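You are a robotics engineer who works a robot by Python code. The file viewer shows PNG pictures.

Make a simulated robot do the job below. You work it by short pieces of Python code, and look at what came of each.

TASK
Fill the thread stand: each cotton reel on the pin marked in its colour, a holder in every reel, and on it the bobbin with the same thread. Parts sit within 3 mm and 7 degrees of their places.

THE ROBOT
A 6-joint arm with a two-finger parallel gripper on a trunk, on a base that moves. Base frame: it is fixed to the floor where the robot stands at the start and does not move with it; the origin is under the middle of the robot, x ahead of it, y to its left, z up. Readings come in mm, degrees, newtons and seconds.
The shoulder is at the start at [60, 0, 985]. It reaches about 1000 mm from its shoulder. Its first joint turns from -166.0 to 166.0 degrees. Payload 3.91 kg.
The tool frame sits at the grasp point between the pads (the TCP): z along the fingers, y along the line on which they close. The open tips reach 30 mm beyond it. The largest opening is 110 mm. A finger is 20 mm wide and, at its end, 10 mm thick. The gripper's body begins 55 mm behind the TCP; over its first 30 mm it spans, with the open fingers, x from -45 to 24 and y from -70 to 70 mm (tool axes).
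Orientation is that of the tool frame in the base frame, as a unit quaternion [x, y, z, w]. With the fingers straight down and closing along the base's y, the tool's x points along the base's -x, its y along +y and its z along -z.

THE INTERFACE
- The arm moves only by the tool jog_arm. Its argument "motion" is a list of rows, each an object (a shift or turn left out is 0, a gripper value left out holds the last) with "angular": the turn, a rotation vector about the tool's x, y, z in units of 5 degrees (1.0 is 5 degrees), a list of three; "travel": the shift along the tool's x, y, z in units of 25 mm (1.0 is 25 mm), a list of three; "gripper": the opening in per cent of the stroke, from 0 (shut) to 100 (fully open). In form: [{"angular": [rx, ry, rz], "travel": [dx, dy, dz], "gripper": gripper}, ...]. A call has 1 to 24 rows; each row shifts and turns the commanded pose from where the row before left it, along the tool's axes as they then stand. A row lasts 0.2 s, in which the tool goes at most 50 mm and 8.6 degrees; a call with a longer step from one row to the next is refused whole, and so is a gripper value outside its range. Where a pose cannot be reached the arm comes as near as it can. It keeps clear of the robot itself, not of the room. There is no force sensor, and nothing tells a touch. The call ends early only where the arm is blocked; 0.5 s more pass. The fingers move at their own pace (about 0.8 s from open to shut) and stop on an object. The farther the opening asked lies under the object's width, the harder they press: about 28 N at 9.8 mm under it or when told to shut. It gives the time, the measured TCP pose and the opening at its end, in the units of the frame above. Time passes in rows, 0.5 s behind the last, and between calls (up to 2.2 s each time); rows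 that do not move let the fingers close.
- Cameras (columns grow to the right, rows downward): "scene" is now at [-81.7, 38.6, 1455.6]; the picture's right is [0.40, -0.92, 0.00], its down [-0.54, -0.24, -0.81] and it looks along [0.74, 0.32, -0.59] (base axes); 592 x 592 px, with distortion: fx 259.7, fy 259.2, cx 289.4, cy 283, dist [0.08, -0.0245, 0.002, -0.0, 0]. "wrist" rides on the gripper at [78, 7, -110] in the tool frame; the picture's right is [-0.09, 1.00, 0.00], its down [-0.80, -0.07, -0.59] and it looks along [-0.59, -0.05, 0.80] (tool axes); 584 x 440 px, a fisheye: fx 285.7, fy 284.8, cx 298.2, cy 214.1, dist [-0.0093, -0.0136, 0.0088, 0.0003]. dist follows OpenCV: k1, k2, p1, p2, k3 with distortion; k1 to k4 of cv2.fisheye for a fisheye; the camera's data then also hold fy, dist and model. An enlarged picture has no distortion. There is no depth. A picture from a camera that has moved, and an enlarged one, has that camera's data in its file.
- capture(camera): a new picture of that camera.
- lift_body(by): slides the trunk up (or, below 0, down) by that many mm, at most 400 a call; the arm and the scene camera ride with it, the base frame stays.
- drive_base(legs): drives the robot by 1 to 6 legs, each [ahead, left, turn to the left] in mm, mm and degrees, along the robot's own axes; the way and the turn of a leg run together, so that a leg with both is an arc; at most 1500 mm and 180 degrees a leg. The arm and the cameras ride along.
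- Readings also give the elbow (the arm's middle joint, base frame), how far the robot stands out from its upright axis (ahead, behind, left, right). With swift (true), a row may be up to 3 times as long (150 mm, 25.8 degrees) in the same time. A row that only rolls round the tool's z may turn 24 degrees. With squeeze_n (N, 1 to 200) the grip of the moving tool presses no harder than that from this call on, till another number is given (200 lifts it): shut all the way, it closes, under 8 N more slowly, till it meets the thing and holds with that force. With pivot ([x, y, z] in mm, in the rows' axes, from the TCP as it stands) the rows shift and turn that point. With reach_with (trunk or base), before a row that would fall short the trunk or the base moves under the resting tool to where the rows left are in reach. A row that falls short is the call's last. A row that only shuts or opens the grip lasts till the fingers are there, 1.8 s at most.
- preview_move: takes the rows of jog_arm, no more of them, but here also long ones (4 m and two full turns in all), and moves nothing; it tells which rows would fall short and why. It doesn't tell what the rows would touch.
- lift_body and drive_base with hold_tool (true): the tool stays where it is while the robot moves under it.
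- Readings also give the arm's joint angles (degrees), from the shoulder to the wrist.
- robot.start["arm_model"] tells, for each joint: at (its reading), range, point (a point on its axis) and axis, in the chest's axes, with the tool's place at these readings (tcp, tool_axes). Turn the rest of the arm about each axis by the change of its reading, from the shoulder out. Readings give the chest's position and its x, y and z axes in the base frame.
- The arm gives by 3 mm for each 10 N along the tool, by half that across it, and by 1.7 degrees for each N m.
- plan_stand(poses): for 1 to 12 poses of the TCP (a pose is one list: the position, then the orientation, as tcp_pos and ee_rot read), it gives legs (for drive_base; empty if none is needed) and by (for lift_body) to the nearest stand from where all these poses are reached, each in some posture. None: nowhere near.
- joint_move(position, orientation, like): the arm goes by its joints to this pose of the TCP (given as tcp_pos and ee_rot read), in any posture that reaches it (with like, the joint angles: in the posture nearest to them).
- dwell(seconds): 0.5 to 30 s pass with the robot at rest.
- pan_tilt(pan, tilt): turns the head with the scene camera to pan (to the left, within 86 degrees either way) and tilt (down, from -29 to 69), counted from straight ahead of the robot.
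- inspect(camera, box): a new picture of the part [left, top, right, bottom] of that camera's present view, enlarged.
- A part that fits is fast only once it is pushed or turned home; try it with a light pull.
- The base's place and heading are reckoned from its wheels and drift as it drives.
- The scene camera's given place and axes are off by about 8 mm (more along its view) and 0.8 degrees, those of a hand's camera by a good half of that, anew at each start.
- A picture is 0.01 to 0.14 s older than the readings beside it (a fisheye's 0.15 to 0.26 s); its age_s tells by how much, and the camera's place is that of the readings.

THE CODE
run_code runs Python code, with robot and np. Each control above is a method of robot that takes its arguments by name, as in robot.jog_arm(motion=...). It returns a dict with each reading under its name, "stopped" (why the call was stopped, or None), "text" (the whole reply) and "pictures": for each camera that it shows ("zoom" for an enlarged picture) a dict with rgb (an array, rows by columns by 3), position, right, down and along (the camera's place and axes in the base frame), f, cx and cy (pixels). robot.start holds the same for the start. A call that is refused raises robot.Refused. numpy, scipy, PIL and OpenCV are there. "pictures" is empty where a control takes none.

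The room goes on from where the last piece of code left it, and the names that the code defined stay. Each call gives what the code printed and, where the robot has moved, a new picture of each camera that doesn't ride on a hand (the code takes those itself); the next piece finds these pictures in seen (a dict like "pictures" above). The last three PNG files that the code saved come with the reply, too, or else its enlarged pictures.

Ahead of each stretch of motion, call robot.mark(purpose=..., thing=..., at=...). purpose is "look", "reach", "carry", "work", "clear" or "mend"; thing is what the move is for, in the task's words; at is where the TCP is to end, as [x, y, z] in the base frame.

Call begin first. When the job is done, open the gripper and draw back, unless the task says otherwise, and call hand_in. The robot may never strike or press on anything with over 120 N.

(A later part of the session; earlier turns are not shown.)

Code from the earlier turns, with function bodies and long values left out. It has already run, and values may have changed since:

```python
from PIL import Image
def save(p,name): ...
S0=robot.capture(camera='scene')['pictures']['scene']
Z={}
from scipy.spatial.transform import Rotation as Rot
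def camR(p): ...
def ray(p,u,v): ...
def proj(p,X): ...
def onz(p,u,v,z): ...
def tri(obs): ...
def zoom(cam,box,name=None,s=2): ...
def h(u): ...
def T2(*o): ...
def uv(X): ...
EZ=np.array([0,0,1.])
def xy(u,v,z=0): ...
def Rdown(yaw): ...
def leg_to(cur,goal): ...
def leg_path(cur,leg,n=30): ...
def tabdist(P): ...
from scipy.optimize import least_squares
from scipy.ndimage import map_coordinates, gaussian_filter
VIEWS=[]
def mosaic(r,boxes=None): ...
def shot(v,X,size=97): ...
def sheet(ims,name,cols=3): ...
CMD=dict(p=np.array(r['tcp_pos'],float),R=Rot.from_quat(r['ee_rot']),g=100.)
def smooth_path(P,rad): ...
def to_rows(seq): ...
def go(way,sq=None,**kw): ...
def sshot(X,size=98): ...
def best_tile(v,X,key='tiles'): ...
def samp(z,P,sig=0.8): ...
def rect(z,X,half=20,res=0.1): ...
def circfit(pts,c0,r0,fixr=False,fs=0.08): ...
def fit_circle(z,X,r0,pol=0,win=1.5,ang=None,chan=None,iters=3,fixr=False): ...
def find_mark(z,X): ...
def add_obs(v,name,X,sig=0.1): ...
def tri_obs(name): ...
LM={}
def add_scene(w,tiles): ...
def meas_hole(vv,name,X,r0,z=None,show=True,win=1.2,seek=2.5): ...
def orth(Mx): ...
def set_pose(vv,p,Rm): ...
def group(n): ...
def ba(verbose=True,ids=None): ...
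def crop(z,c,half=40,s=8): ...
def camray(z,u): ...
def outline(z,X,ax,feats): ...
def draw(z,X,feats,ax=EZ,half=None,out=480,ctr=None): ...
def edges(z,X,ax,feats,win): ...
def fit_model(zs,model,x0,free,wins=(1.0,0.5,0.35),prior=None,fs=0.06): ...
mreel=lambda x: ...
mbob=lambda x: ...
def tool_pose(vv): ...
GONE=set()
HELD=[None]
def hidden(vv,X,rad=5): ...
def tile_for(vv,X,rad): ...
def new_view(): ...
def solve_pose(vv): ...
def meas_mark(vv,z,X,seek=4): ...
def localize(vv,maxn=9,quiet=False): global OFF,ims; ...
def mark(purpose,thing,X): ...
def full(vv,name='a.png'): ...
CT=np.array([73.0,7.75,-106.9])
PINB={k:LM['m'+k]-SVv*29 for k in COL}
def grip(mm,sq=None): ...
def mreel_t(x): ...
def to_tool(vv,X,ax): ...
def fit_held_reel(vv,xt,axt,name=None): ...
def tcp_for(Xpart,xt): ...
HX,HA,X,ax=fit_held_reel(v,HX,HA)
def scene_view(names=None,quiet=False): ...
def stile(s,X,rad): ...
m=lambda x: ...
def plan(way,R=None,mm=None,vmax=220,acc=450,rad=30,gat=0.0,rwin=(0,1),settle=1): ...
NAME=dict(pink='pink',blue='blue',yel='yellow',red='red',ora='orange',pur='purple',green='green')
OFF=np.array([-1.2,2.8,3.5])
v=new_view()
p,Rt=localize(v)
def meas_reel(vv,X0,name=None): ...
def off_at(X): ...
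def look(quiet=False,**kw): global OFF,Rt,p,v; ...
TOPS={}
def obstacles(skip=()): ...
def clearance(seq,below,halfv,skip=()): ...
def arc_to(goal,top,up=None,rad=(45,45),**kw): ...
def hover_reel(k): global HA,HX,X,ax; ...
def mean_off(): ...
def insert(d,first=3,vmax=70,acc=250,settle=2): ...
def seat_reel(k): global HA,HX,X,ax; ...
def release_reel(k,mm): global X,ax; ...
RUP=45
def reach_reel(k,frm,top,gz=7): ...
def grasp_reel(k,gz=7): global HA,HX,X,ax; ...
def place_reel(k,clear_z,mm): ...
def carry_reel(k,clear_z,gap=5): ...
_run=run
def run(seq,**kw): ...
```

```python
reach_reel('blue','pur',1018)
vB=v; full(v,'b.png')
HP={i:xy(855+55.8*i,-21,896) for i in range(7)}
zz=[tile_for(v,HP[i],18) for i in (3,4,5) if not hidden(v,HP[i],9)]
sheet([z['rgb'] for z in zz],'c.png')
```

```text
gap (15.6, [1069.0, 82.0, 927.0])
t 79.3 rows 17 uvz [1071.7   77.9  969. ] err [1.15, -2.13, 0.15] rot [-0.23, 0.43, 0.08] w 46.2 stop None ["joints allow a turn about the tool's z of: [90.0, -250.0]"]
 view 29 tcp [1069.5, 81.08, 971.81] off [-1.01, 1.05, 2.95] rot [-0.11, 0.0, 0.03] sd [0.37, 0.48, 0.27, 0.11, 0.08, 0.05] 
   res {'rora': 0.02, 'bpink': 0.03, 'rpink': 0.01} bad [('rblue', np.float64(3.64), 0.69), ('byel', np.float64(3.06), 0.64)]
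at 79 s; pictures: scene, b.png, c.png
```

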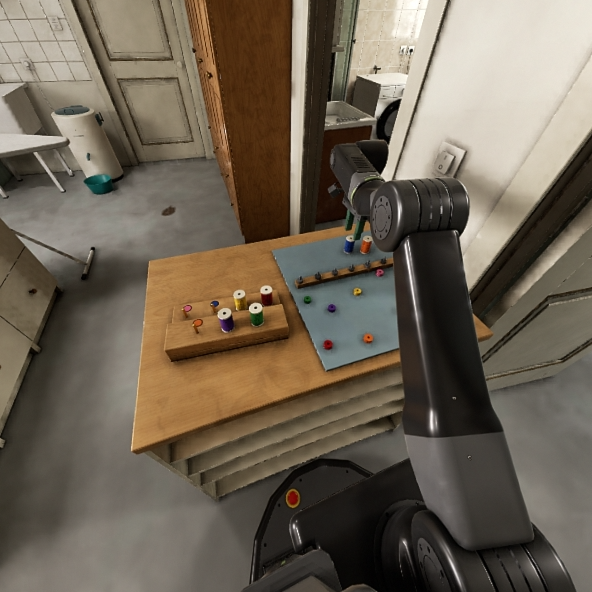

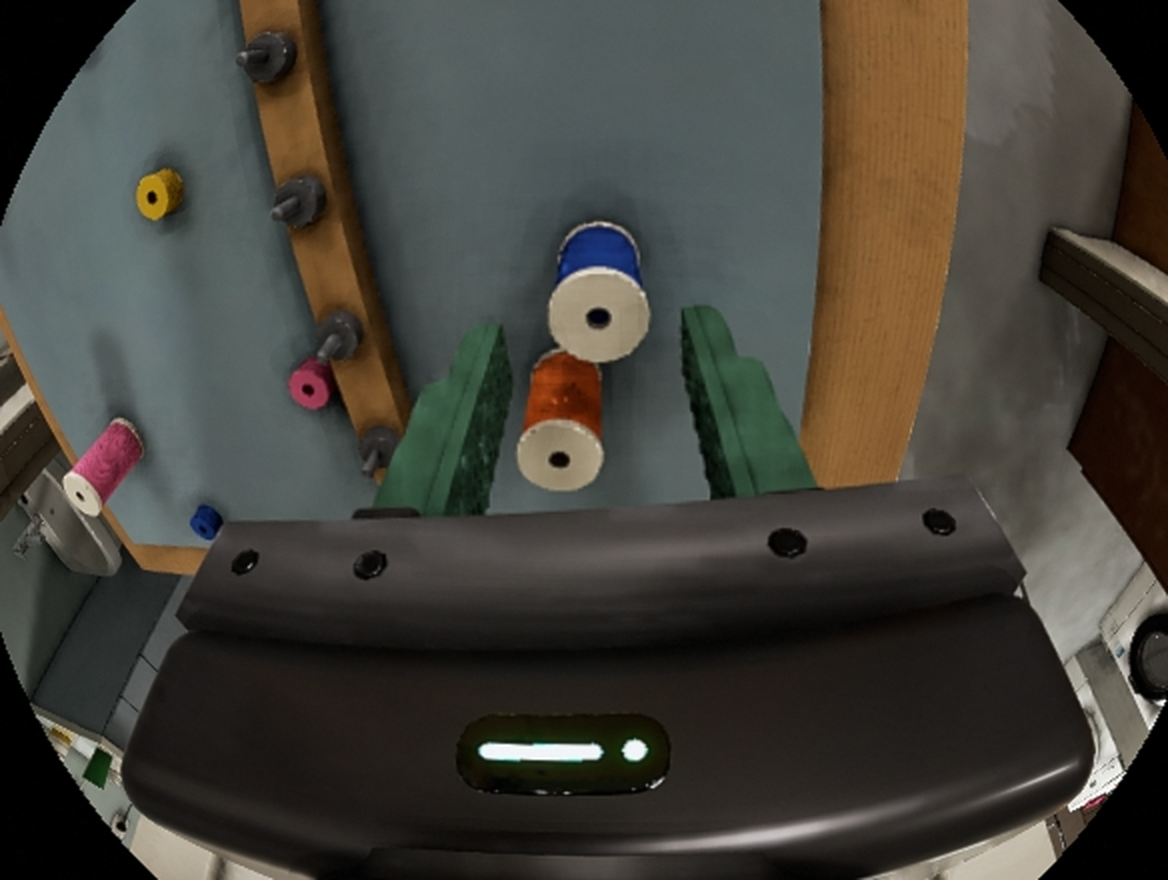

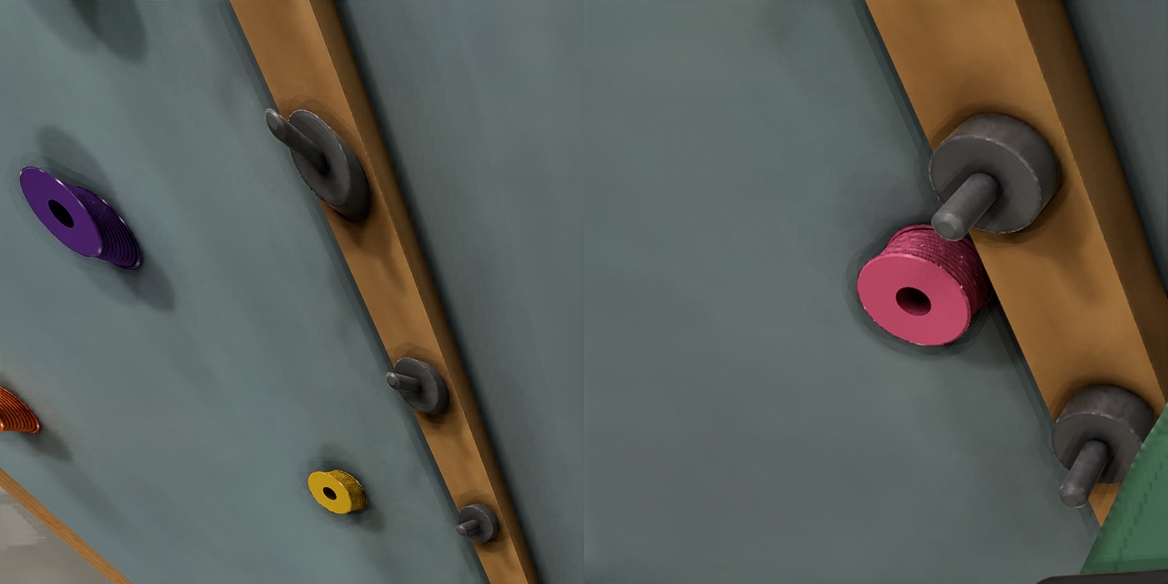

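```python
X,ax=meas_reel(v,LM['rblue']); 
LM['rblue']=np.r_[X[:2],LM['rblue'][2]]
for i in (3,4,5):
    z=shot(v,HP[i],size=60); set_pose(v,*v['pose'])
grasp_reel('blue')
place_reel('blue',957,38)
```

```text
reel shift [-0.59, -0.06, 0.42, 0.06, -0.3] {0: (-0.0, 0.82), 1: (-0.01, 0.85), 2: (-0.0, 1.0)}
 down by [ -1.2   1.  -38.3]
t 81.8 rows 6 uvz [1070.    79.2  929. ] err [0.67, -1.8, -1.57] rot [-0.12, 0.39, 0.08] w 28.5 stop None ["joints allow a turn about the tool's z of: [90.0, -250.0]"]
 view 30 tcp [1066.72, 81.63, 932.9] off [-2.6, 0.62, 2.33] rot [-0.0, 0.05, -0.04] sd [1.21, 0.69, 1.12, 0.15, 0.14, 0.15] 
   res {'bpink': 0.0} bad []
  held: shift [0.36, -0.08, 0.62, 0.09, -0.27] {0: (-0.02, 0.62), 1: (0.01, 1.0), 2: (0.0, 1.0)} in tool [-1.89, -0.08, 5.68] tilt [-0.27, -0.09]
 gap (15.2, [672.0, -62.0, 941.0]) (24.0, [1121.0, 64.0, 927.0])
t 86.3 rows 18 uvz [606.  -60.  981.9] err [3.49, -1.99, -0.69] rot [-0.16, 0.28, 0.08] w 28.5 stop None ["joints allow a turn about the tool's z of: [50.0, -290.0]"]
 view 31 tcp [600.85, -56.55, 985.9] off [-1.71, 1.42, 3.31] rot [-0.1, 0.08, -0.08] sd [0.42, 0.44, 0.17, 0.12, 0.12, 0.04] 
   res {'mora': 0.02, 'mpink': 0.03, 'mblue': 0.03} bad []
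  held: shift [0.04, 0.06, -0.13, -0.03, 0.04] {0: (0.0, 1.0), 1: (-0.0, 1.0), 2: (0.01, 1.0)} in tool [-1.93, -0.02, 5.8] tilt [-0.19, 0.04]
 bottom minus pin [0.72, -1.44, 39.49]
t 87.8 rows 7 uvz [601.8 -58.6 943.1] err [-0.19, -1.72, 0.22] rot [-0.16, 0.28, 0.08] w 28.5 stop None ["joints allow a turn about the tool's z of: [50.0, -290.0]"]
 view 32 tcp [599.37, -54.71, 946.85] off [-2.6, 2.2, 3.97] rot [0.0, 0.01, -0.01] sd [0.42, 0.4, 0.13, 0.14, 0.14, 0.06] 
   res {'mora': 0.0, 'mpink': 0.0} bad []
  held: shift [0.02, -0.0, -0.03, 0.01, -0.0] {0: (0.0, 1.0), 1: (-0.02, 1.0), 2: (0.0, 1.0)} in tool [-1.96, -0.02, 5.84] tilt [-0.27, -0.07]
 bottom minus pin [-0.66, 0.51, 0.4]
t 88.6 rows 1 uvz [603.3 -57.8 942.2] err [1.29, -0.9, -0.68] rot [-0.3, 0.21, 0.08] w 37.7 stop None ["joints allow a turn about the tool's z of: [50.0, -290.0]"]
 view 33 tcp [599.59, -54.64, 946.12] off [-2.39, 2.28, 3.24] rot [-0.0, -0.0, 0.01] sd [0.41, 0.4, 0.13, 0.14, 0.14, 0.06] 
   res {'mora': 0.0, 'mpink': 0.0} bad []
  reel shift [-0.46, 0.5, 0.19, 0.21, -0.13] {0: (0.0, 1.0), 1: (-0.01, 1.0), 2: (0.0, 1.0)}
at 89 s; pictures: scene, a.png, b.png, c.png
```

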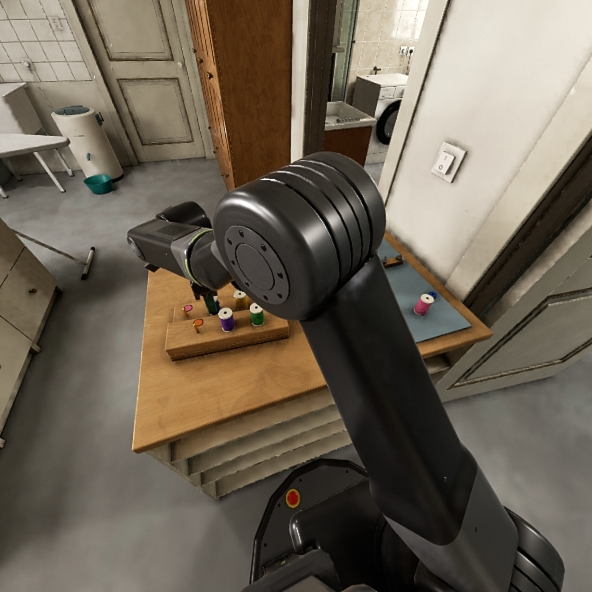

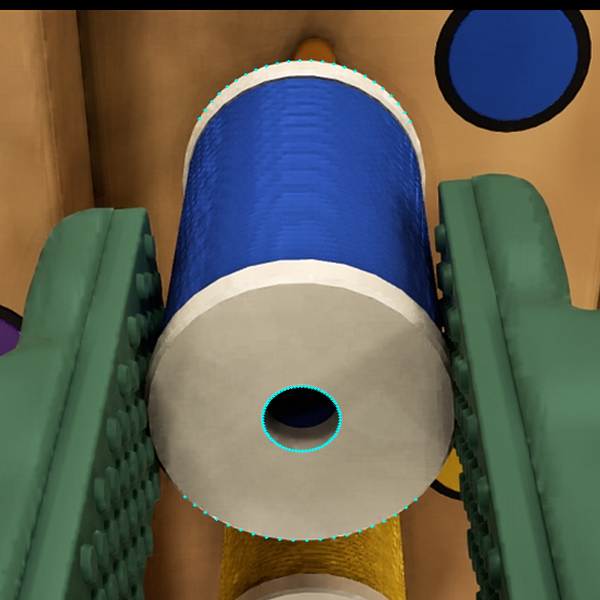

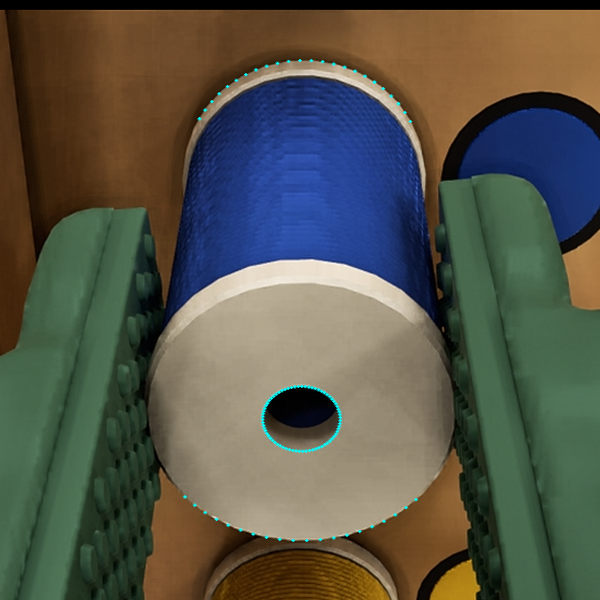

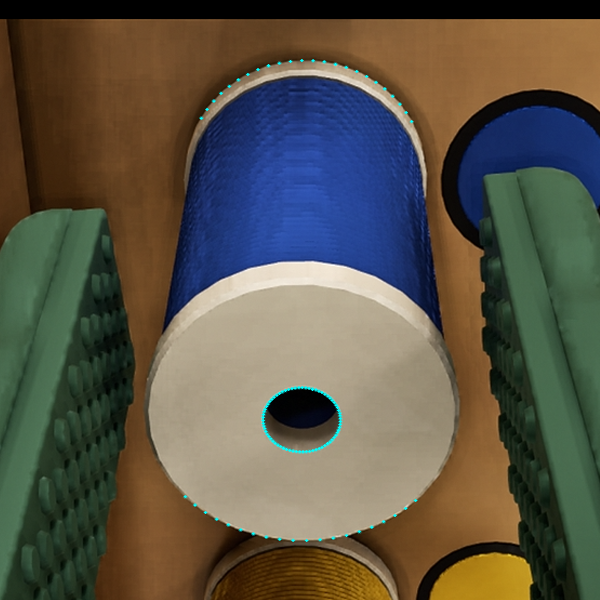

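```python
s=scene_view(['rpink'],quiet=True); set_pose(s,*VIEWS[4]['pose'])
zsw=zoom('scene',[400,120,500,220],'a.png'); zsw.update(position=s['pose'][0]); zsw['right'],zsw['down'],zsw['along']=s['pose'][1].T
zfr=zoom('scene',[410,210,530,350],'b.png'); zfr.update(position=s['pose'][0]); zfr['right'],zfr['down'],zfr['along']=s['pose'][1].T
for a,b in [(0,215),(775,173)]: print('far table edge',uv(onz(Z['b'],h(a),h(b),866)))
print(uv(onz(Z['a'],h(0),h(235),866)))
Image.fromarray(S0['rgb'][130:250,200:340]).resize((1120,960),Image.LANCZOS).save('c.png')
```

```text
far table edge [1264.6  -83.3  866. ]
far table edge [1259.4 -318.2  866. ]
[1265.9  180.8  866. ]
at 89 s; pictures: a.png, b.png, c.png
```

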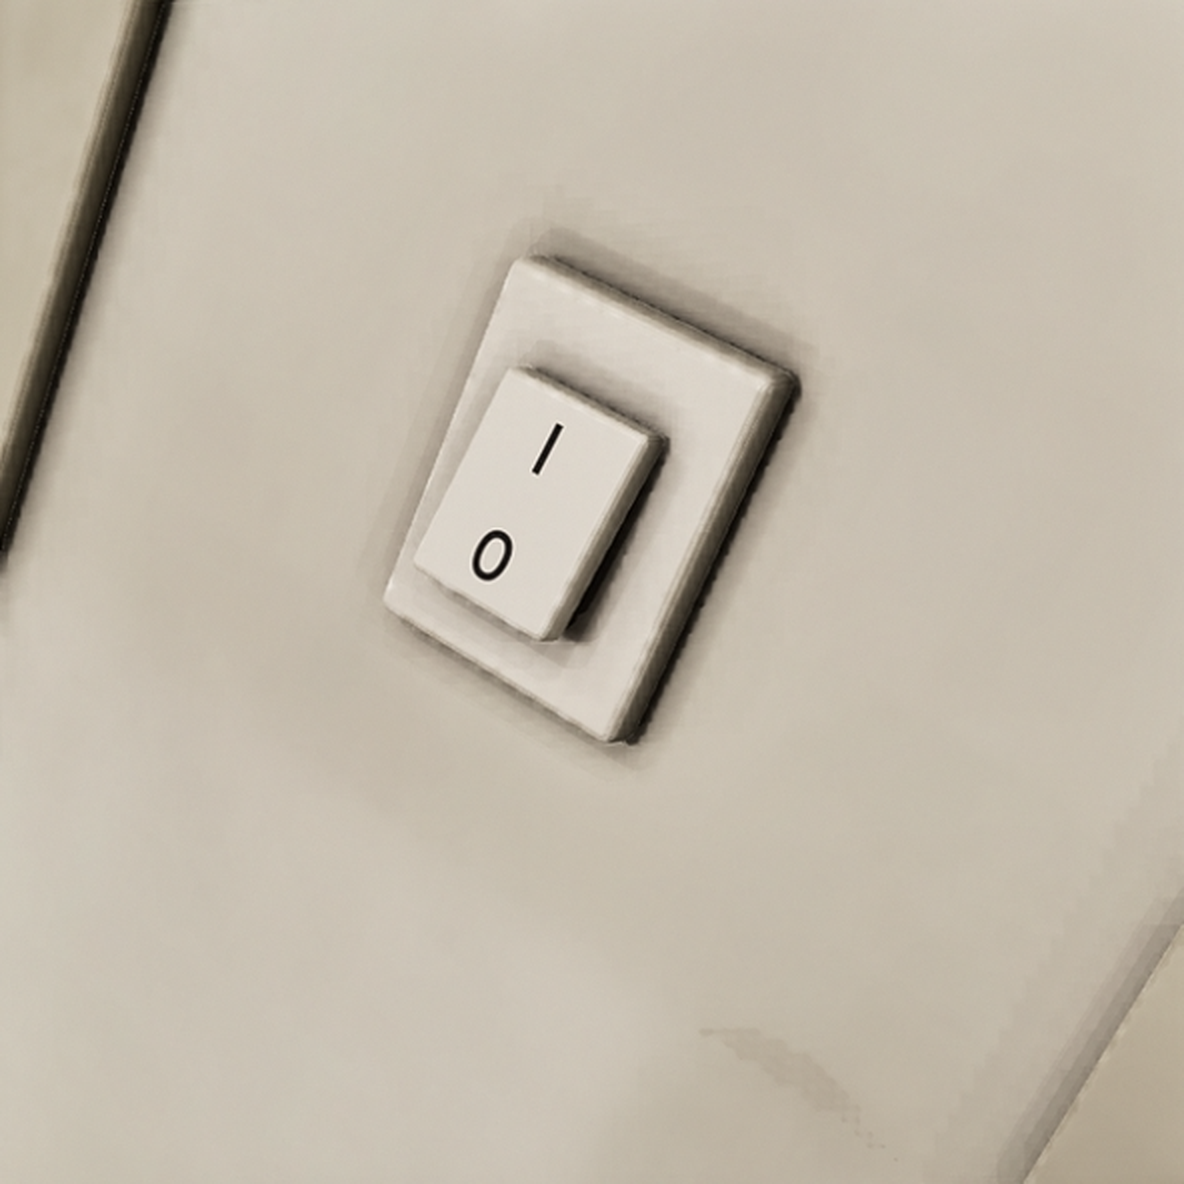

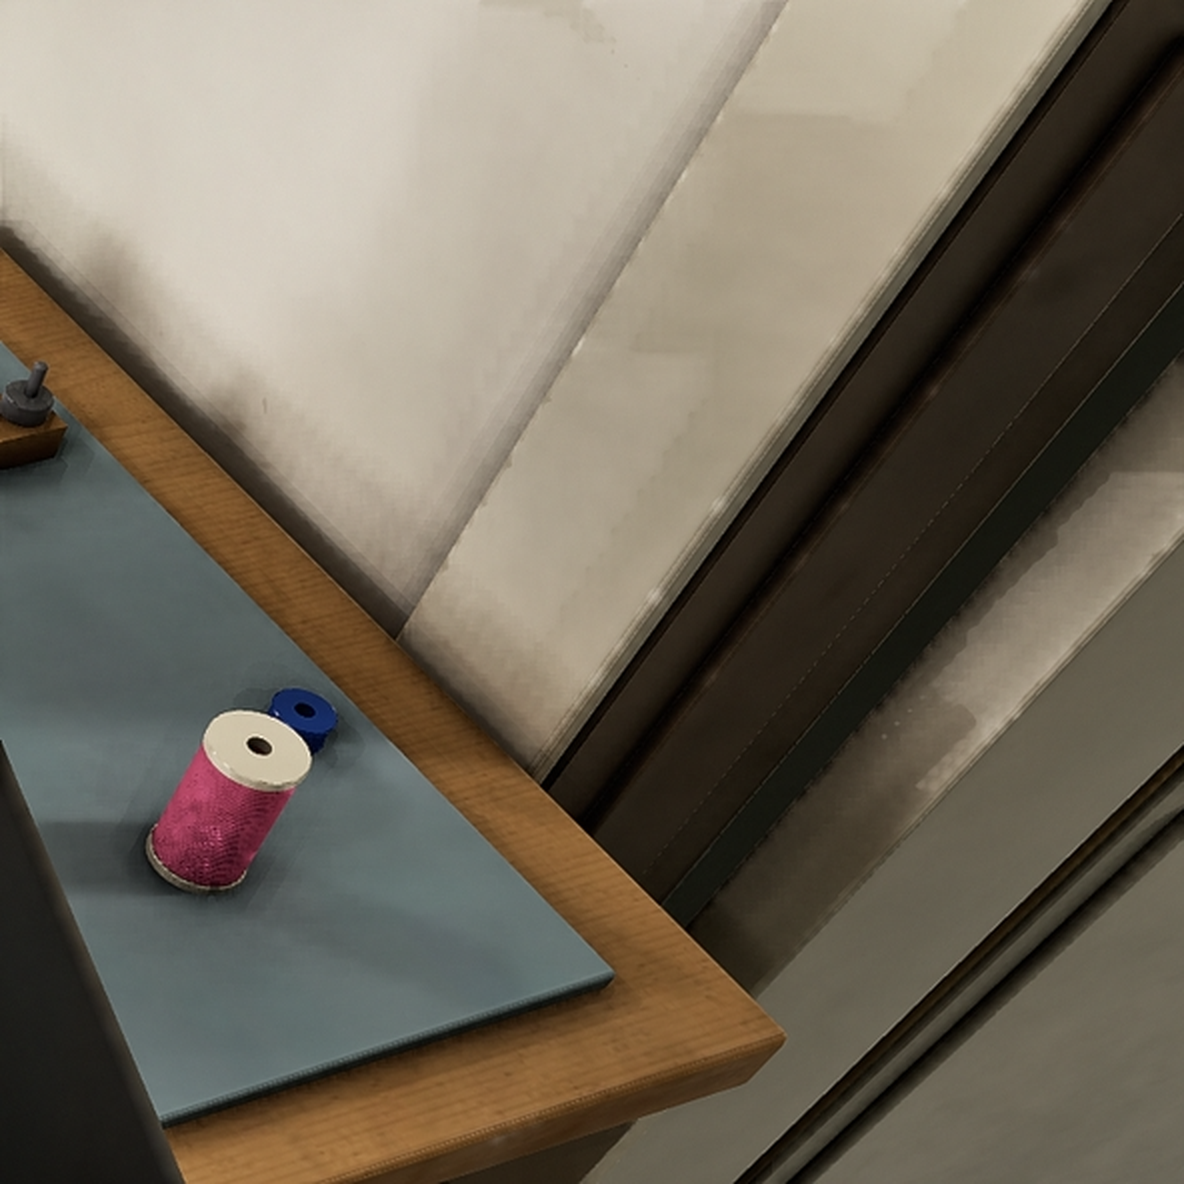

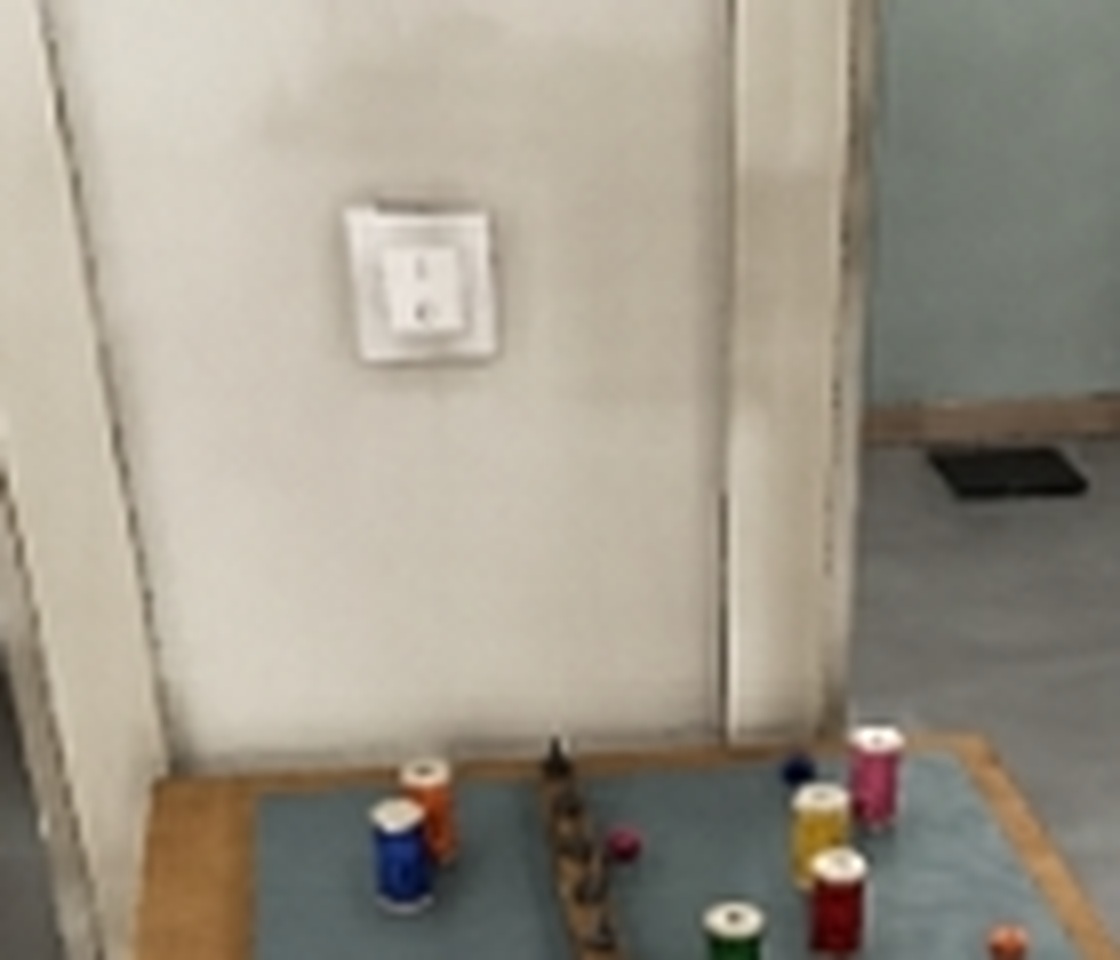

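```python
wA=VIEWS[3]['w']
def a8(a,b): return (200+(a+0.5)/8-0.5,130+(b+0.5)/8-0.5)
for n,(pa,pb) in dict(O=((425,312),(492,555)),I=((421,268),(547,448)),TL=((346,208),(517,258)),BR=((494,357),(612,740))).items():
    X_,e=tri([(wA,*a8(*pa)),(zsw,h(pb[0]),h(pb[1]))]); print(n,uv(X_),e)
def vert_line(p1,o1,p2,o2):
    d1=ray(p1,*o1)[:2]; d2=ray(p2,*o2)[:2]; t=np.linalg.solve(np.c_[d1,-d2],p2['position'][:2]-p1['position'][:2]); return np.r_[p1['position'][:2]+d1*t[0],0]
print('frame left',uv(vert_line(wA,a8(732,400),zfr,(h(575),h(350)))),'right',uv(vert_line(wA,a8(835,400),zfr,(h(815),h(370)))))
print('corner',uv(onz(zfr,h(787),h(1040),866)),uv(onz(zfr,h(0),h(250),866)))
```

```text
O [1267.2   38.8 1143.3] [0.9, 0.9]
I [1270.8   39.1 1166.1] [0.6, 0.6]
TL [1281.8   77.7 1194. ] [1.9, 1.9]
BR [1281.9   -0.3 1114.6] [0.4, 0.4]
frame left [1275.4 -143.4    0. ] right [1274.9 -207.8    0. ]
corner [1261.9 -323.6  866. ] [1267.3   94.   866. ]
at 89 s; pictures: none, as the robot has not moved
```

```python
_fc=meas_hole
def meas_hole(vv,name,X,r0,z=None,show=True,win=1.2,seek=2.5):
    X1,rr,e,q=_fc(vv,name,X,r0,z,False,win,seek)
    if name[0] in 'rR' and q<0.95:
        if z is None: z,_=best_tile(vv,X)
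        X2,r2,e2,q2=fit_circle(z,X1,3.65,pol=1,win=0.35,iters=2)
        if q2>q: return X2,r2,e2,q2
    return X1,rr,e,q
reach_reel('ora','blue',992)
for i in (4,5,6):
    if not hidden(v,HP[i],9): z=shot(v,HP[i],size=70); set_pose(v,*v['pose'])
vO=v
X,ax=meas_reel(v,LM['rora']); LM['rora']=np.r_[X[:2],LM['rora'][2]]
grasp_reel('ora')
place_reel('ora',984,44)
```

```text
gap (15.7, [1121.0, 64.0, 927.0])
t 93.2 rows 18 uvz [1124.2   62.3  966.8] err [1.51, -0.53, -2.23] rot [-0.27, 0.32, 0.08] w 45.6 stop None ["joints allow a turn about the tool's z of: [90.0, -240.0]"]
 view 35 tcp [1120.71, 64.06, 971.37] off [-1.99, 1.18, 2.34] rot [-0.07, -0.01, 0.0] sd [0.22, 0.4, 0.27, 0.12, 0.05, 0.02] 
   res {'rora': 0.01, 'bpink': 0.02, 'bblue': 0.01} bad []
  reel shift [-0.3, 0.0, 0.61, 0.08, -0.2] {0: (0.01, 0.96), 1: (-0.0, 1.0), 2: (-0.0, 1.0)}
 down by [ -0.3  -0.1 -37.8]
t 95.5 rows 6 uvz [1123.4   61.6  929.2] err [0.96, -1.18, -2.0] rot [-0.05, 0.25, 0.08] w 29.4 stop None ["joints allow a turn about the tool's z of: [90.0, -240.0]"]
 view 36 tcp [1120.01, 63.77, 933.08] off [-2.4, 1.01, 1.88] rot [0.03, 0.04, 0.04] sd [0.24, 0.43, 0.9, 0.14, 0.13, 0.03] 
   res {'bpink': 0.0, 'bblue': 0.0} bad []
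  held: shift [0.07, 0.01, 0.62, -0.05, -0.13] {0: (0.01, 0.99), 1: (-0.01, 1.0), 2: (0.0, 1.0)} in tool [-0.52, 0.01, 5.86] tilt [-0.13, 0.05]
 gap (12.2, [629.0, -137.0, 970.0]) (42.7, [629.0, -137.0, 970.0])
t 100.4 rows 21 uvz [ 564.7 -133.9 1013.3] err [3.23, -1.93, 0.53] rot [0.06, 0.22, -0.03] w 29.3 stop None ["joints allow a turn about the tool's z of: [40.0, -300.0]"]
 view 37 tcp [558.22, -129.08, 1016.52] off [-3.27, 2.84, 3.75] rot [0.02, 0.0, -0.09] sd [0.25, 0.24, 0.25, 0.07, 0.06, 0.02] 
   res {'mora': 0.0, 'mpink': 0.0, 'myel': 0.01} bad [('mblue', np.float64(11.44), 0.7)]
  held: shift [0.02, 0.01, -0.05, -0.03, 0.04] {0: (0.01, 0.99), 1: (-0.01, 0.95), 2: (-0.0, 1.0)} in tool [-0.54, 0.02, 5.91] tilt [-0.13, 0.09]
 bottom minus pin [-1.09, 0.25, 40.02]
t 101.9 rows 7 uvz [ 563.8 -133.   973.1] err [1.53, -0.94, 0.48] rot [0.17, 0.19, -0.03] w 29.3 stop None ["joints allow a turn about the tool's z of: [40.0, -300.0]"]
 view 38 tcp [560.2, -128.69, 976.54] off [-2.09, 3.41, 3.93] rot [0.03, -0.02, -0.0] sd [0.56, 0.9, 1.37, 0.14, 0.14, 0.15] 
   res {'mpink': 0.0} bad [('mblue', np.float64(11.45), 0.7)]
  held: shift [0.19, 0.02, 0.02, -0.14, 1.0] {0: (0.01, 0.96), 1: (-0.01, 0.95), 2: (0.01, 1.0)} in tool [-0.73, 0.04, 5.89] tilt [0.85, 0.21]
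 bottom minus pin [0.14, 0.54, 0.07]
t 102.7 rows 1 uvz [ 565.  -133.1  973.3] err [2.7, -0.97, 0.68] rot [0.14, 0.08, -0.03] w 44.5 stop None ["joints allow a turn about the tool's z of: [40.0, -300.0]"]
 view 39 tcp [560.49, -128.53, 975.93] off [-1.8, 3.57, 3.31] rot [0.01, 0.03, -0.05] sd [0.56, 0.46, 0.45, 0.14, 0.13, 0.08] 
   res {'mpink': 0.01, 'mblue': 0.01} bad []
  reel shift [0.04, 0.05, 0.47, -0.03, 0.0] {0: (0.0, 0.97), 1: (-0.01, 1.0), 2: (0.0, 1.0)}
at 103 s; pictures: scene, a.png, b.png, c.png
```

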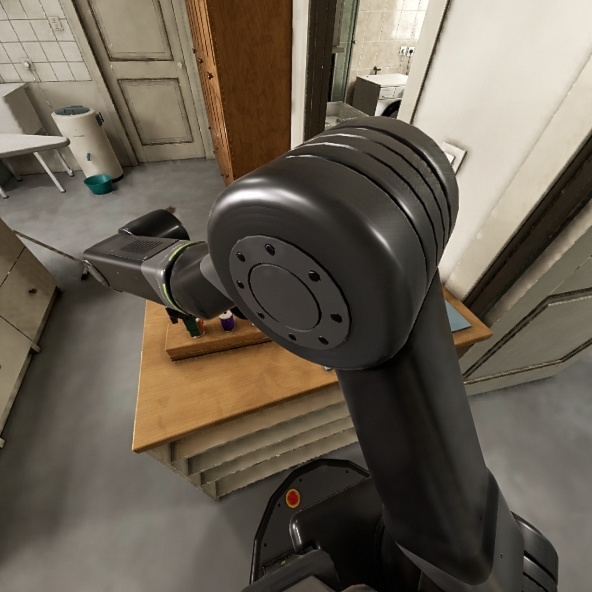

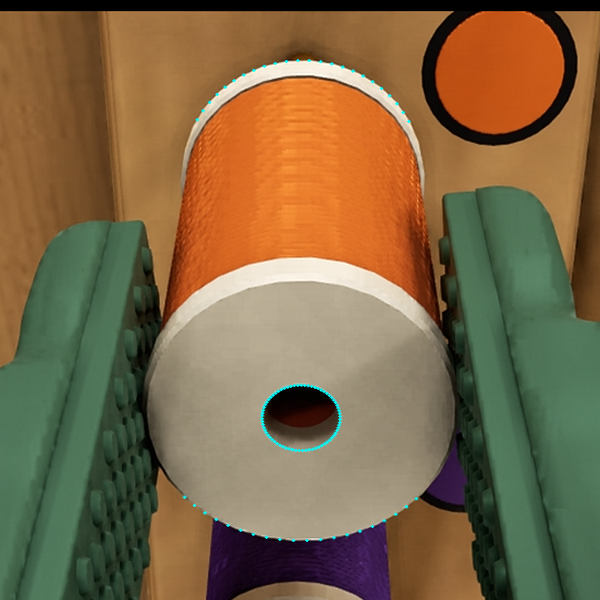

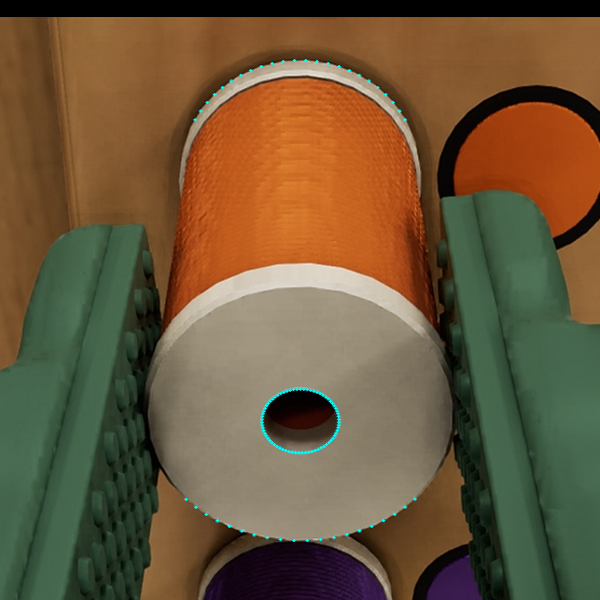

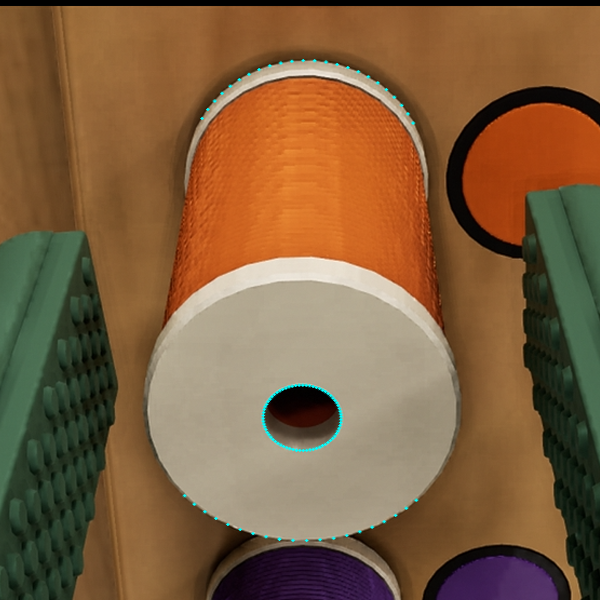

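```python
reach_reel('pink','ora',1018)
vP=v
X,ax=meas_reel(v,LM['rpink']); LM['rpink']=np.r_[X[:2],LM['rpink'][2]]
grasp_reel('pink')
zs_=zoom('scene',[350,150,550,350],'d.png')
seq=carry_reel('pink',986); run(seq); hover_reel('pink')
```

```text
gap (16.3, [1129.0, -212.0, 927.0])
t 107.2 rows 19 uvz [1133.  -214.3  968. ] err [1.56, -0.33, -1.59] rot [0.11, -0.03, 0.08] w 46.0 stop None ["joints allow a turn about the tool's z of: [110.0, -230.0]"]
 view 40 tcp [1130.7, -212.59, 971.67] off [-0.78, 1.43, 2.09] rot [-0.04, -0.03, 0.01] sd [0.54, 0.35, 0.41, 0.12, 0.14, 0.07] 
   res {'rpink': 0.0, 'bpink': 0.0} bad []
  reel shift [-0.21, 0.02, 0.42, -0.0, -0.0] {0: (0.0, 1.0), 1: (-0.0, 1.0), 2: (0.0, 1.0)}
 down by [ -1.3   0.5 -38. ]
t 109.9 rows 6 uvz [1131.8 -214.5  930.1] err [1.67, -1.05, -1.46] rot [0.28, 0.16, 0.08] w 29.0 stop None ["joints allow a turn about the tool's z of: [110.0, -230.0]"]
 view 41 tcp [1128.31, -210.8, 934.28] off [-1.86, 2.68, 2.73] rot [0.04, 0.01, 0.02] sd [0.61, 1.14, 1.15, 0.14, 0.15, 0.15] 
   res {'bpink': 0.0} bad []
  held: shift [0.21, 0.02, 0.95, -0.04, 0.11] {0: (0.02, 1.0), 1: (-0.01, 0.9), 2: (-0.0, 1.0)} in tool [-1.0, 0.02, 6.73] tilt [0.11, 0.04]
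 gap (18.2, [699.0, -143.0, 971.0]) (35.9, [560.0, -129.0, 971.0])
t 115.1 rows 22 uvz [536.9 -49.9 983.2] err [3.1, 1.26, -0.16] rot [0.28, 0.16, 0.08] w 28.9 stop None ["joints allow a turn about the tool's z of: [40.0, -290.0]"]
 view 42 tcp [530.76, -47.77, 986.58] off [-3.02, 3.37, 3.22] rot [0.03, 0.03, 0.01] sd [0.66, 0.66, 1.42, 0.14, 0.14, 0.15] 
   res {'mpink': 0.0} bad []
  held: shift [-0.01, -0.0, 0.02, -0.01, 0.0] {0: (0.0, 1.0), 1: (-0.01, 1.0), 2: (0.0, 1.0)} in tool [-0.99, 0.02, 6.71] tilt [0.13, 0.07]
 bottom minus pin [-0.94, 0.74, 39.29]
at 115 s; pictures: scene, d.png, a.png
```

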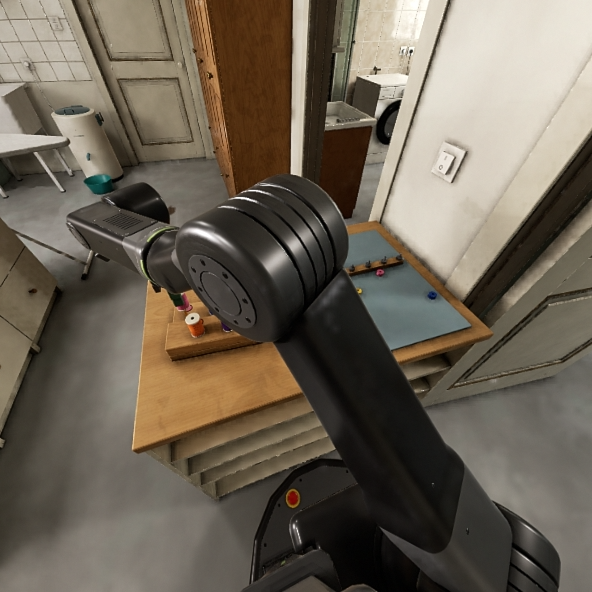

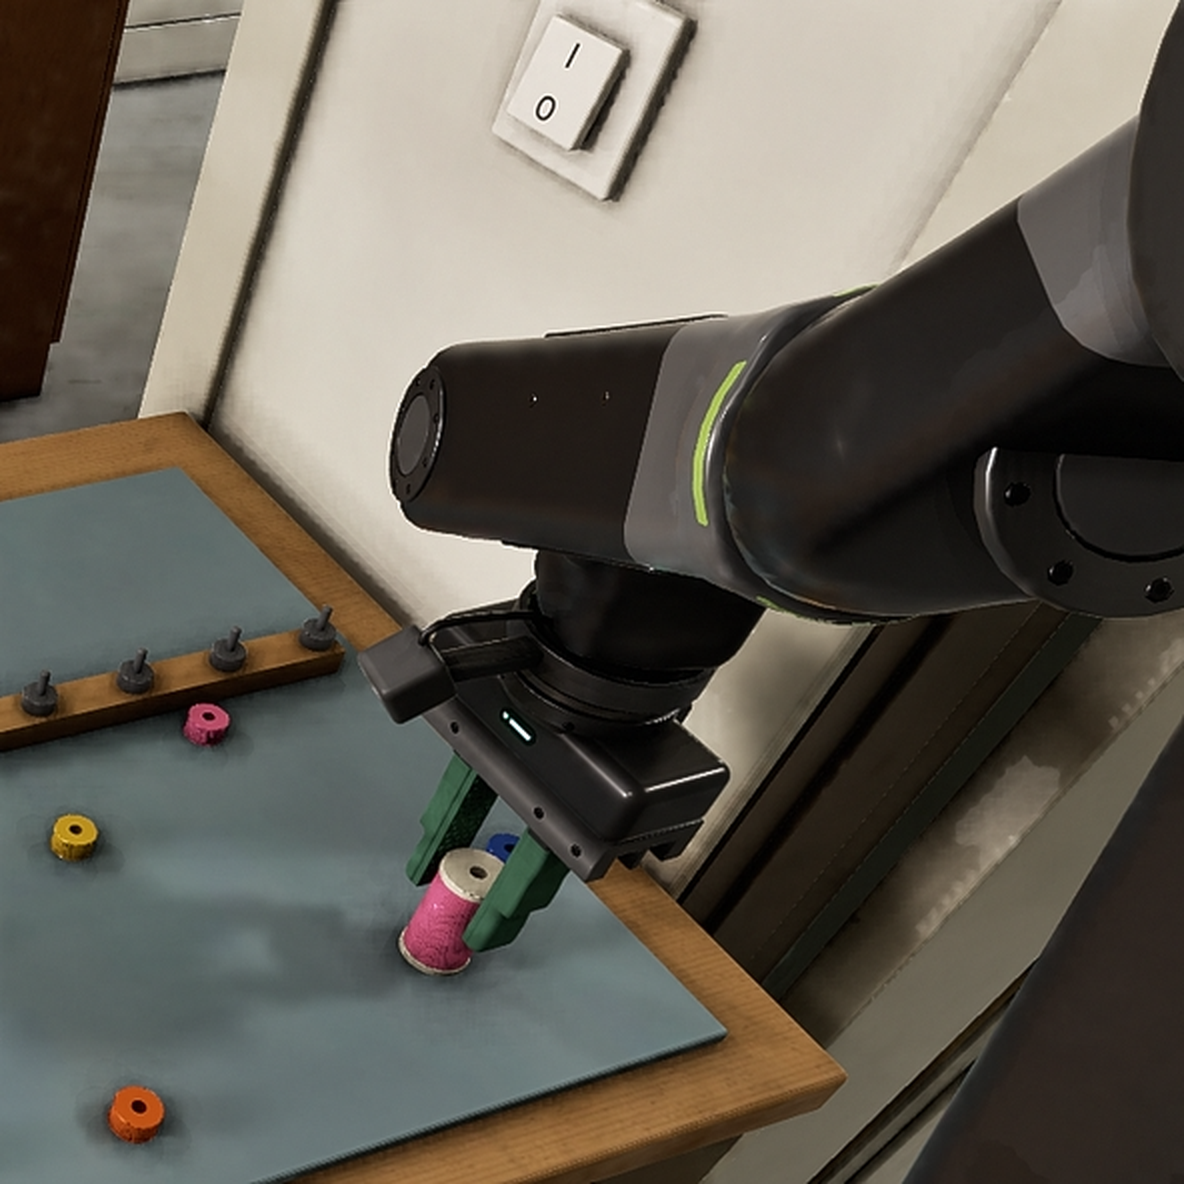

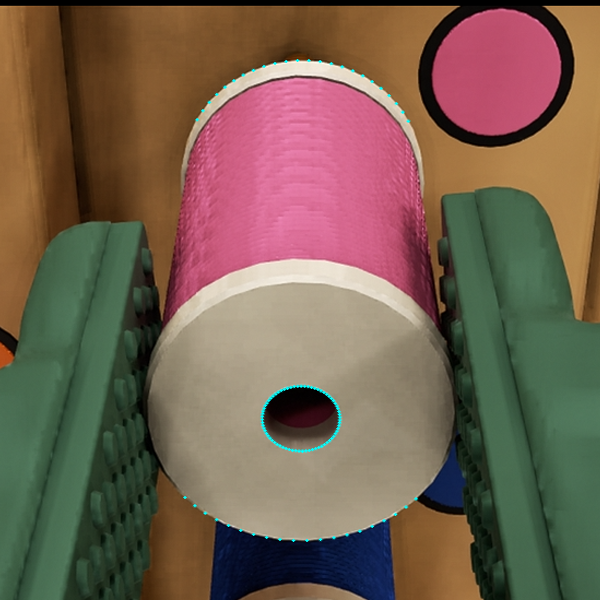

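```python
STEADY=xy(-2.15,2.65,3.0)
d=PINB['pink']-EZ*0.3-(X-ax*55)+(OFF-STEADY)*0.55; print(uv(d))
insert(d); look(); HX,HA,X,ax=fit_held_reel(v,HX,HA,'b.png'); e=uv(X-ax*55-PINB['pink']); print(e); full(v,'a.png')
```

```text
[  0.5  -0.3 -39.5]
t 116.6 rows 7 uvz [534.4 -52.3 944.1] err [0.13, -0.83, 0.2] rot [0.28, 0.16, 0.08] w 28.9 stop None ["joints allow a turn about the tool's z of: [40.0, -290.0]"]
 view 43 tcp [531.72, -48.64, 947.27] off [-2.52, 2.84, 3.38] rot [0.0, -0.0, 0.0] sd [1.5, 1.5, 1.5, 0.15, 0.15, 0.15] 
   res {} bad []
  held: shift [0.05, 0.0, -0.02, -0.02, 0.15] {0: (0.0, 1.0), 1: (-0.01, 1.0), 2: (0.0, 1.0)} in tool [-1.04, 0.03, 6.74] tilt [0.25, 0.12]
[-0.  -0.2 -0. ]
at 117 s; pictures: scene, b.png, a.png
```

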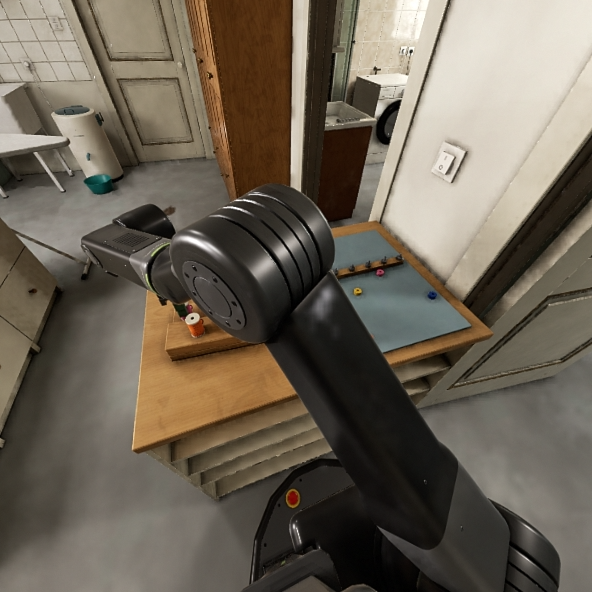

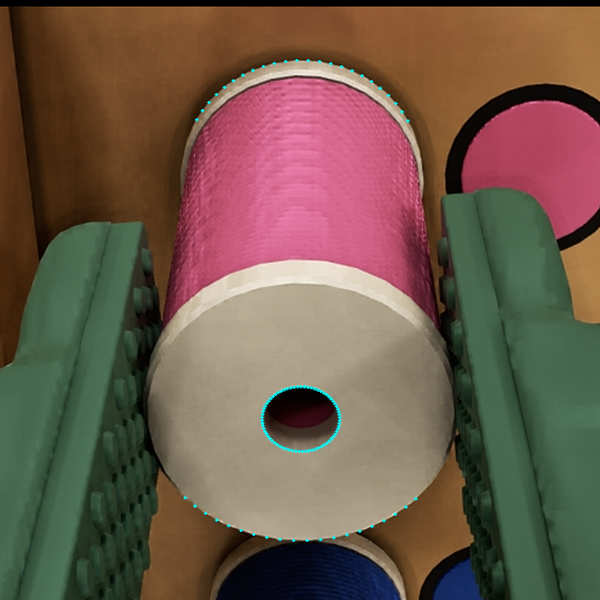

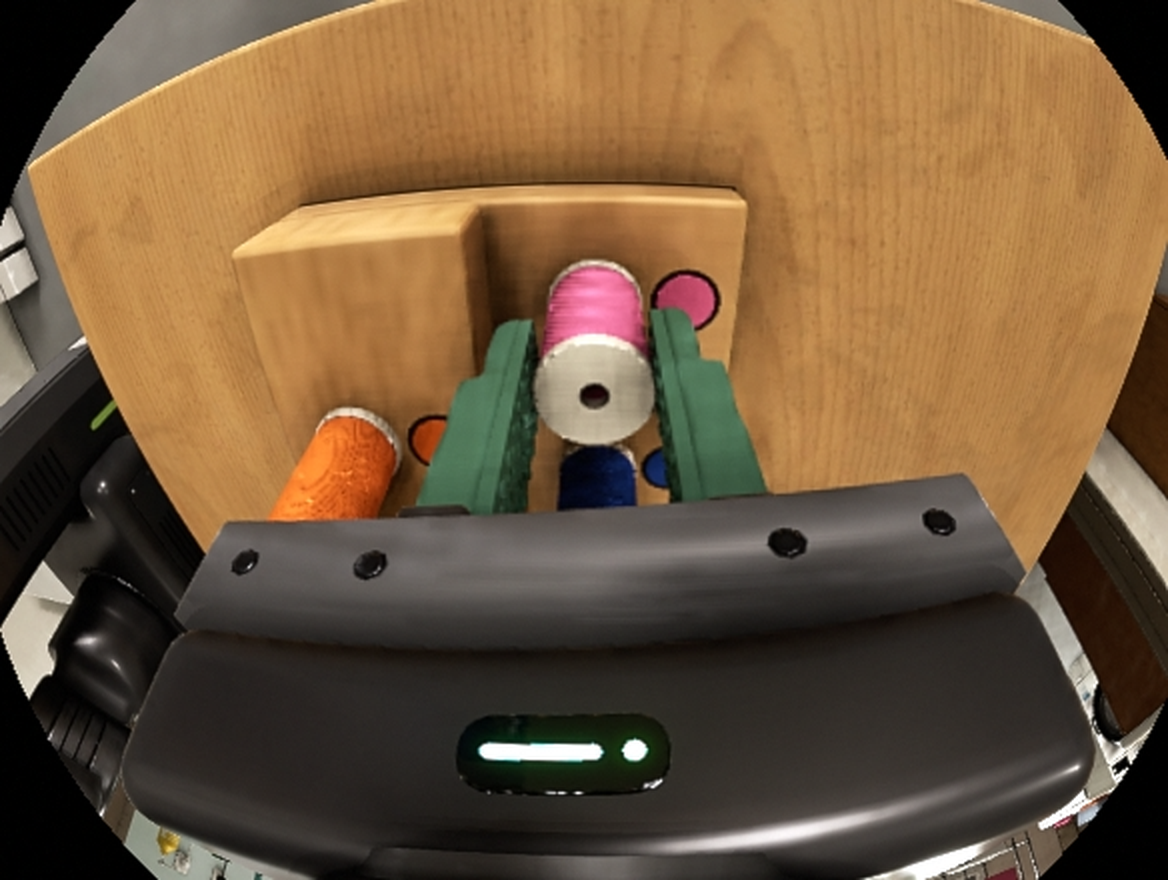

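```python
def visible(vv,P):
    p_,Rt_=tool_pose(vv); wd=vv['width']/2; x=(P-p_)@Rt_; t=np.linspace(0.2,0.985,160)[None,:,None]; q=CT+(x[:,None,:]-CT)*t
    hid=(x[:,0]-CT[0])/(x[:,2]-CT[2])<-1.0
    ay=abs(q[...,1]); hid|=((abs(q[...,0])<11.5)&(ay>wd-1)&(ay<wd+np.where(q[...,2]>8,12,16))&(q[...,2]<31.5)&(q[...,2]>-60)).any(1)
    if HELD[0] is not None: hid|=((np.hypot(q[...,0],q[...,1])<HELD[0][0]+2)&(q[...,2]>HELD[0][1]-1)&(q[...,2]<HELD[0][2]+1)).any(1)
    w=vv['pose'][0]+(P[:,None,:]-vv['pose'][0])*t
    for c in TOPS:
        dd=np.hypot(w[...,0]-PINB[c][0],w[...,1]-PINB[c][1]); zt_=PINB[c][2]+55
        hid|=((dd<16)&(w[...,2]<zt_-0.2)).any(1)
        if TOPS[c][2]>zt_+5: hid|=((dd<11.5)&(w[...,2]<TOPS[c][2]+1)&(w[...,2]>zt_)).any(1)
    u=proj(vv['w'],P); hid|=~((u[:,0]>4)&(u[:,0]<580)&(u[:,1]>4)&(u[:,1]<436)&(np.hypot(u[:,0]-298,u[:,1]-214)<265))
    return ~hid
A90=np.radians(np.arange(0,360,4.)); D90=np.stack([np.cos(A90),np.sin(A90),0*A90],1)
def ring_pts(z,X,r0,win,mask):
    rs=np.arange(max(0.3,r0-win),r0+win,0.02); S=gaussian_filter(samp(z,X+D90[:,None,:]*rs[None,:,None]).mean(2),(0,3)); g=np.gradient(S,axis=1)
    i=g.argmax(1); gm=g.max(1); P=X+D90*rs[i][:,None]; u=proj(z,P); H,W=z['rgb'].shape[:2]
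    ok=mask&(i>1)&(i<len(rs)-2)&(u.min(1)>4)&(u[:,0]<W-5)&(u[:,1]<H-5)
    if ok.sum()<8: return None
    ok&=gm>0.3*np.median(gm[ok]); d=(P[ok]-z['position'])@camR(z); return d/np.linalg.norm(d,axis=1)[:,None]
RAD=dict(m=11.455,b=3.14,r=3.65,R=3.65)
def refine(vv,quiet=False,maxn=8):
    global OFF
    F=[]
    for n in sorted([n for n in LM if n not in GONE and n[0] in 'mb'],key=lambda n:np.linalg.norm(LM[n]-vv['pose'][0])):
        m=visible(vv,LM[n]+D90*RAD[n[0]])
        if m.mean()>(0.3 if n[0]=='m' else 0.9) and len(F)<maxn: F.append((n,m,tile_for(vv,LM[n],RAD[n[0]]+3)))
    p0,R0=vv['prior']; x=np.r_[vv['pose'][0]-p0,np.degrees(Rot.from_matrix(vv['pose'][1]@R0.T).as_rotvec())]; E=[]
    for win in (1.6,0.8,0.4):
        E=[(n,ring_pts(z,LM[n],RAD[n[0]],win,m)) for n,m,z in F]; E=[(n,d) for n,d in E if d is not None]
        if not E: break
        def g(x):
            Rm=Rot.from_rotvec(np.radians(x[3:])).as_matrix()@R0; c=p0+x[:3]; o=[]
            for n,d in E:
                w=d@Rm.T; Q=c+w*((LM[n][2]-c[2])/w[:,2])[:,None]; o.append(np.hypot(*(Q-LM[n])[:,:2].T)-RAD[n[0]])
            return o
        sc=max(0.06,win/6)
        def f(x):
            o=[np.sign(e)*np.sqrt(np.log1p((e/sc)**2))*sc/((0.2 if n[0]=='m' else 0.45)) for (n,d),e in zip(E,g(x))]
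            return np.concatenate(o+[x/[1.2,1.2,1.2,.12,.12,.12]])
        s_=least_squares(f,x); x=s_.x; set_pose(vv,p0+x[:3],Rot.from_rotvec(np.radians(x[3:])).as_matrix()@R0)
        vv['sd']=np.sqrt(np.diag(np.linalg.inv(s_.jac.T@s_.jac)))
    p_,Rt_=tool_pose(vv); OFF=p_-vv['cmd']['p']; tilt=np.degrees(Rot.from_matrix(Rt_@vv['cmd']['R'].as_matrix().T).as_rotvec())
    if not E: vv['bad']=True
    if not quiet: print(' view',vv['id'],'tcp',np.round(uv(p_),2).tolist(),'off',np.round(uv(OFF),2).tolist(),'rot',np.round(uv(tilt),2).tolist(),'sd',np.round(vv['sd'][:3],2).tolist(),{n:(len(e),round(float(np.median(abs(e))),2)) for (n,d),e in zip(E,g(x))} if E else None)
    return p_,Rt_
def look(quiet=False):
    global OFF,v,p,Rt
    OFF=off_at(CMD['p']+OFF); v=new_view(); localize(v,quiet=True,maxn=4); p,Rt=refine(v,quiet); return p,Rt
TOPS['pink']=PINB['pink']+EZ*55
p,Rt=refine(v); X=p+Rt@HX; ax=Rt@HA; print('bottom minus pin',uv(X-ax*55-PINB['pink']))
if abs((X-ax*55-PINB['pink'])[2])<1.5: release_reel('pink',38)
```

```text
view 43 tcp [531.98, -48.87, 947.53] off [-2.25, 2.61, 3.63] rot [0.02, -0.08, -0.01] sd [0.25, 0.25, 0.17] {'mora': (34, 0.02), 'mpink': (60, 0.02), 'mblue': (33, 0.02)}
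bottom minus pin [ 0.3 -0.4  0.2]
t 117.6 rows 1 uvz [534.7 -52.2 944.2] err [0.46, -0.68, 0.3] rot [0.11, -0.03, 0.08] w 38.0 stop None ["joints allow a turn about the tool's z of: [40.0, -290.0]"]
 view 44 tcp [532.42, -48.86, 947.89] off [-1.81, 2.62, 3.99] rot [-0.01, -0.02, 0.02] sd [0.27, 0.31, 0.36] {'mpink': (63, 0.02), 'mblue': (52, 0.02)}
  reel shift [-0.07, 0.36, 0.42, -0.1, -0.05] {0: (0.0, 0.99), 1: (-0.01, 1.0), 2: (-0.0, 1.0)}
at 118 s; pictures: scene, c.png
```

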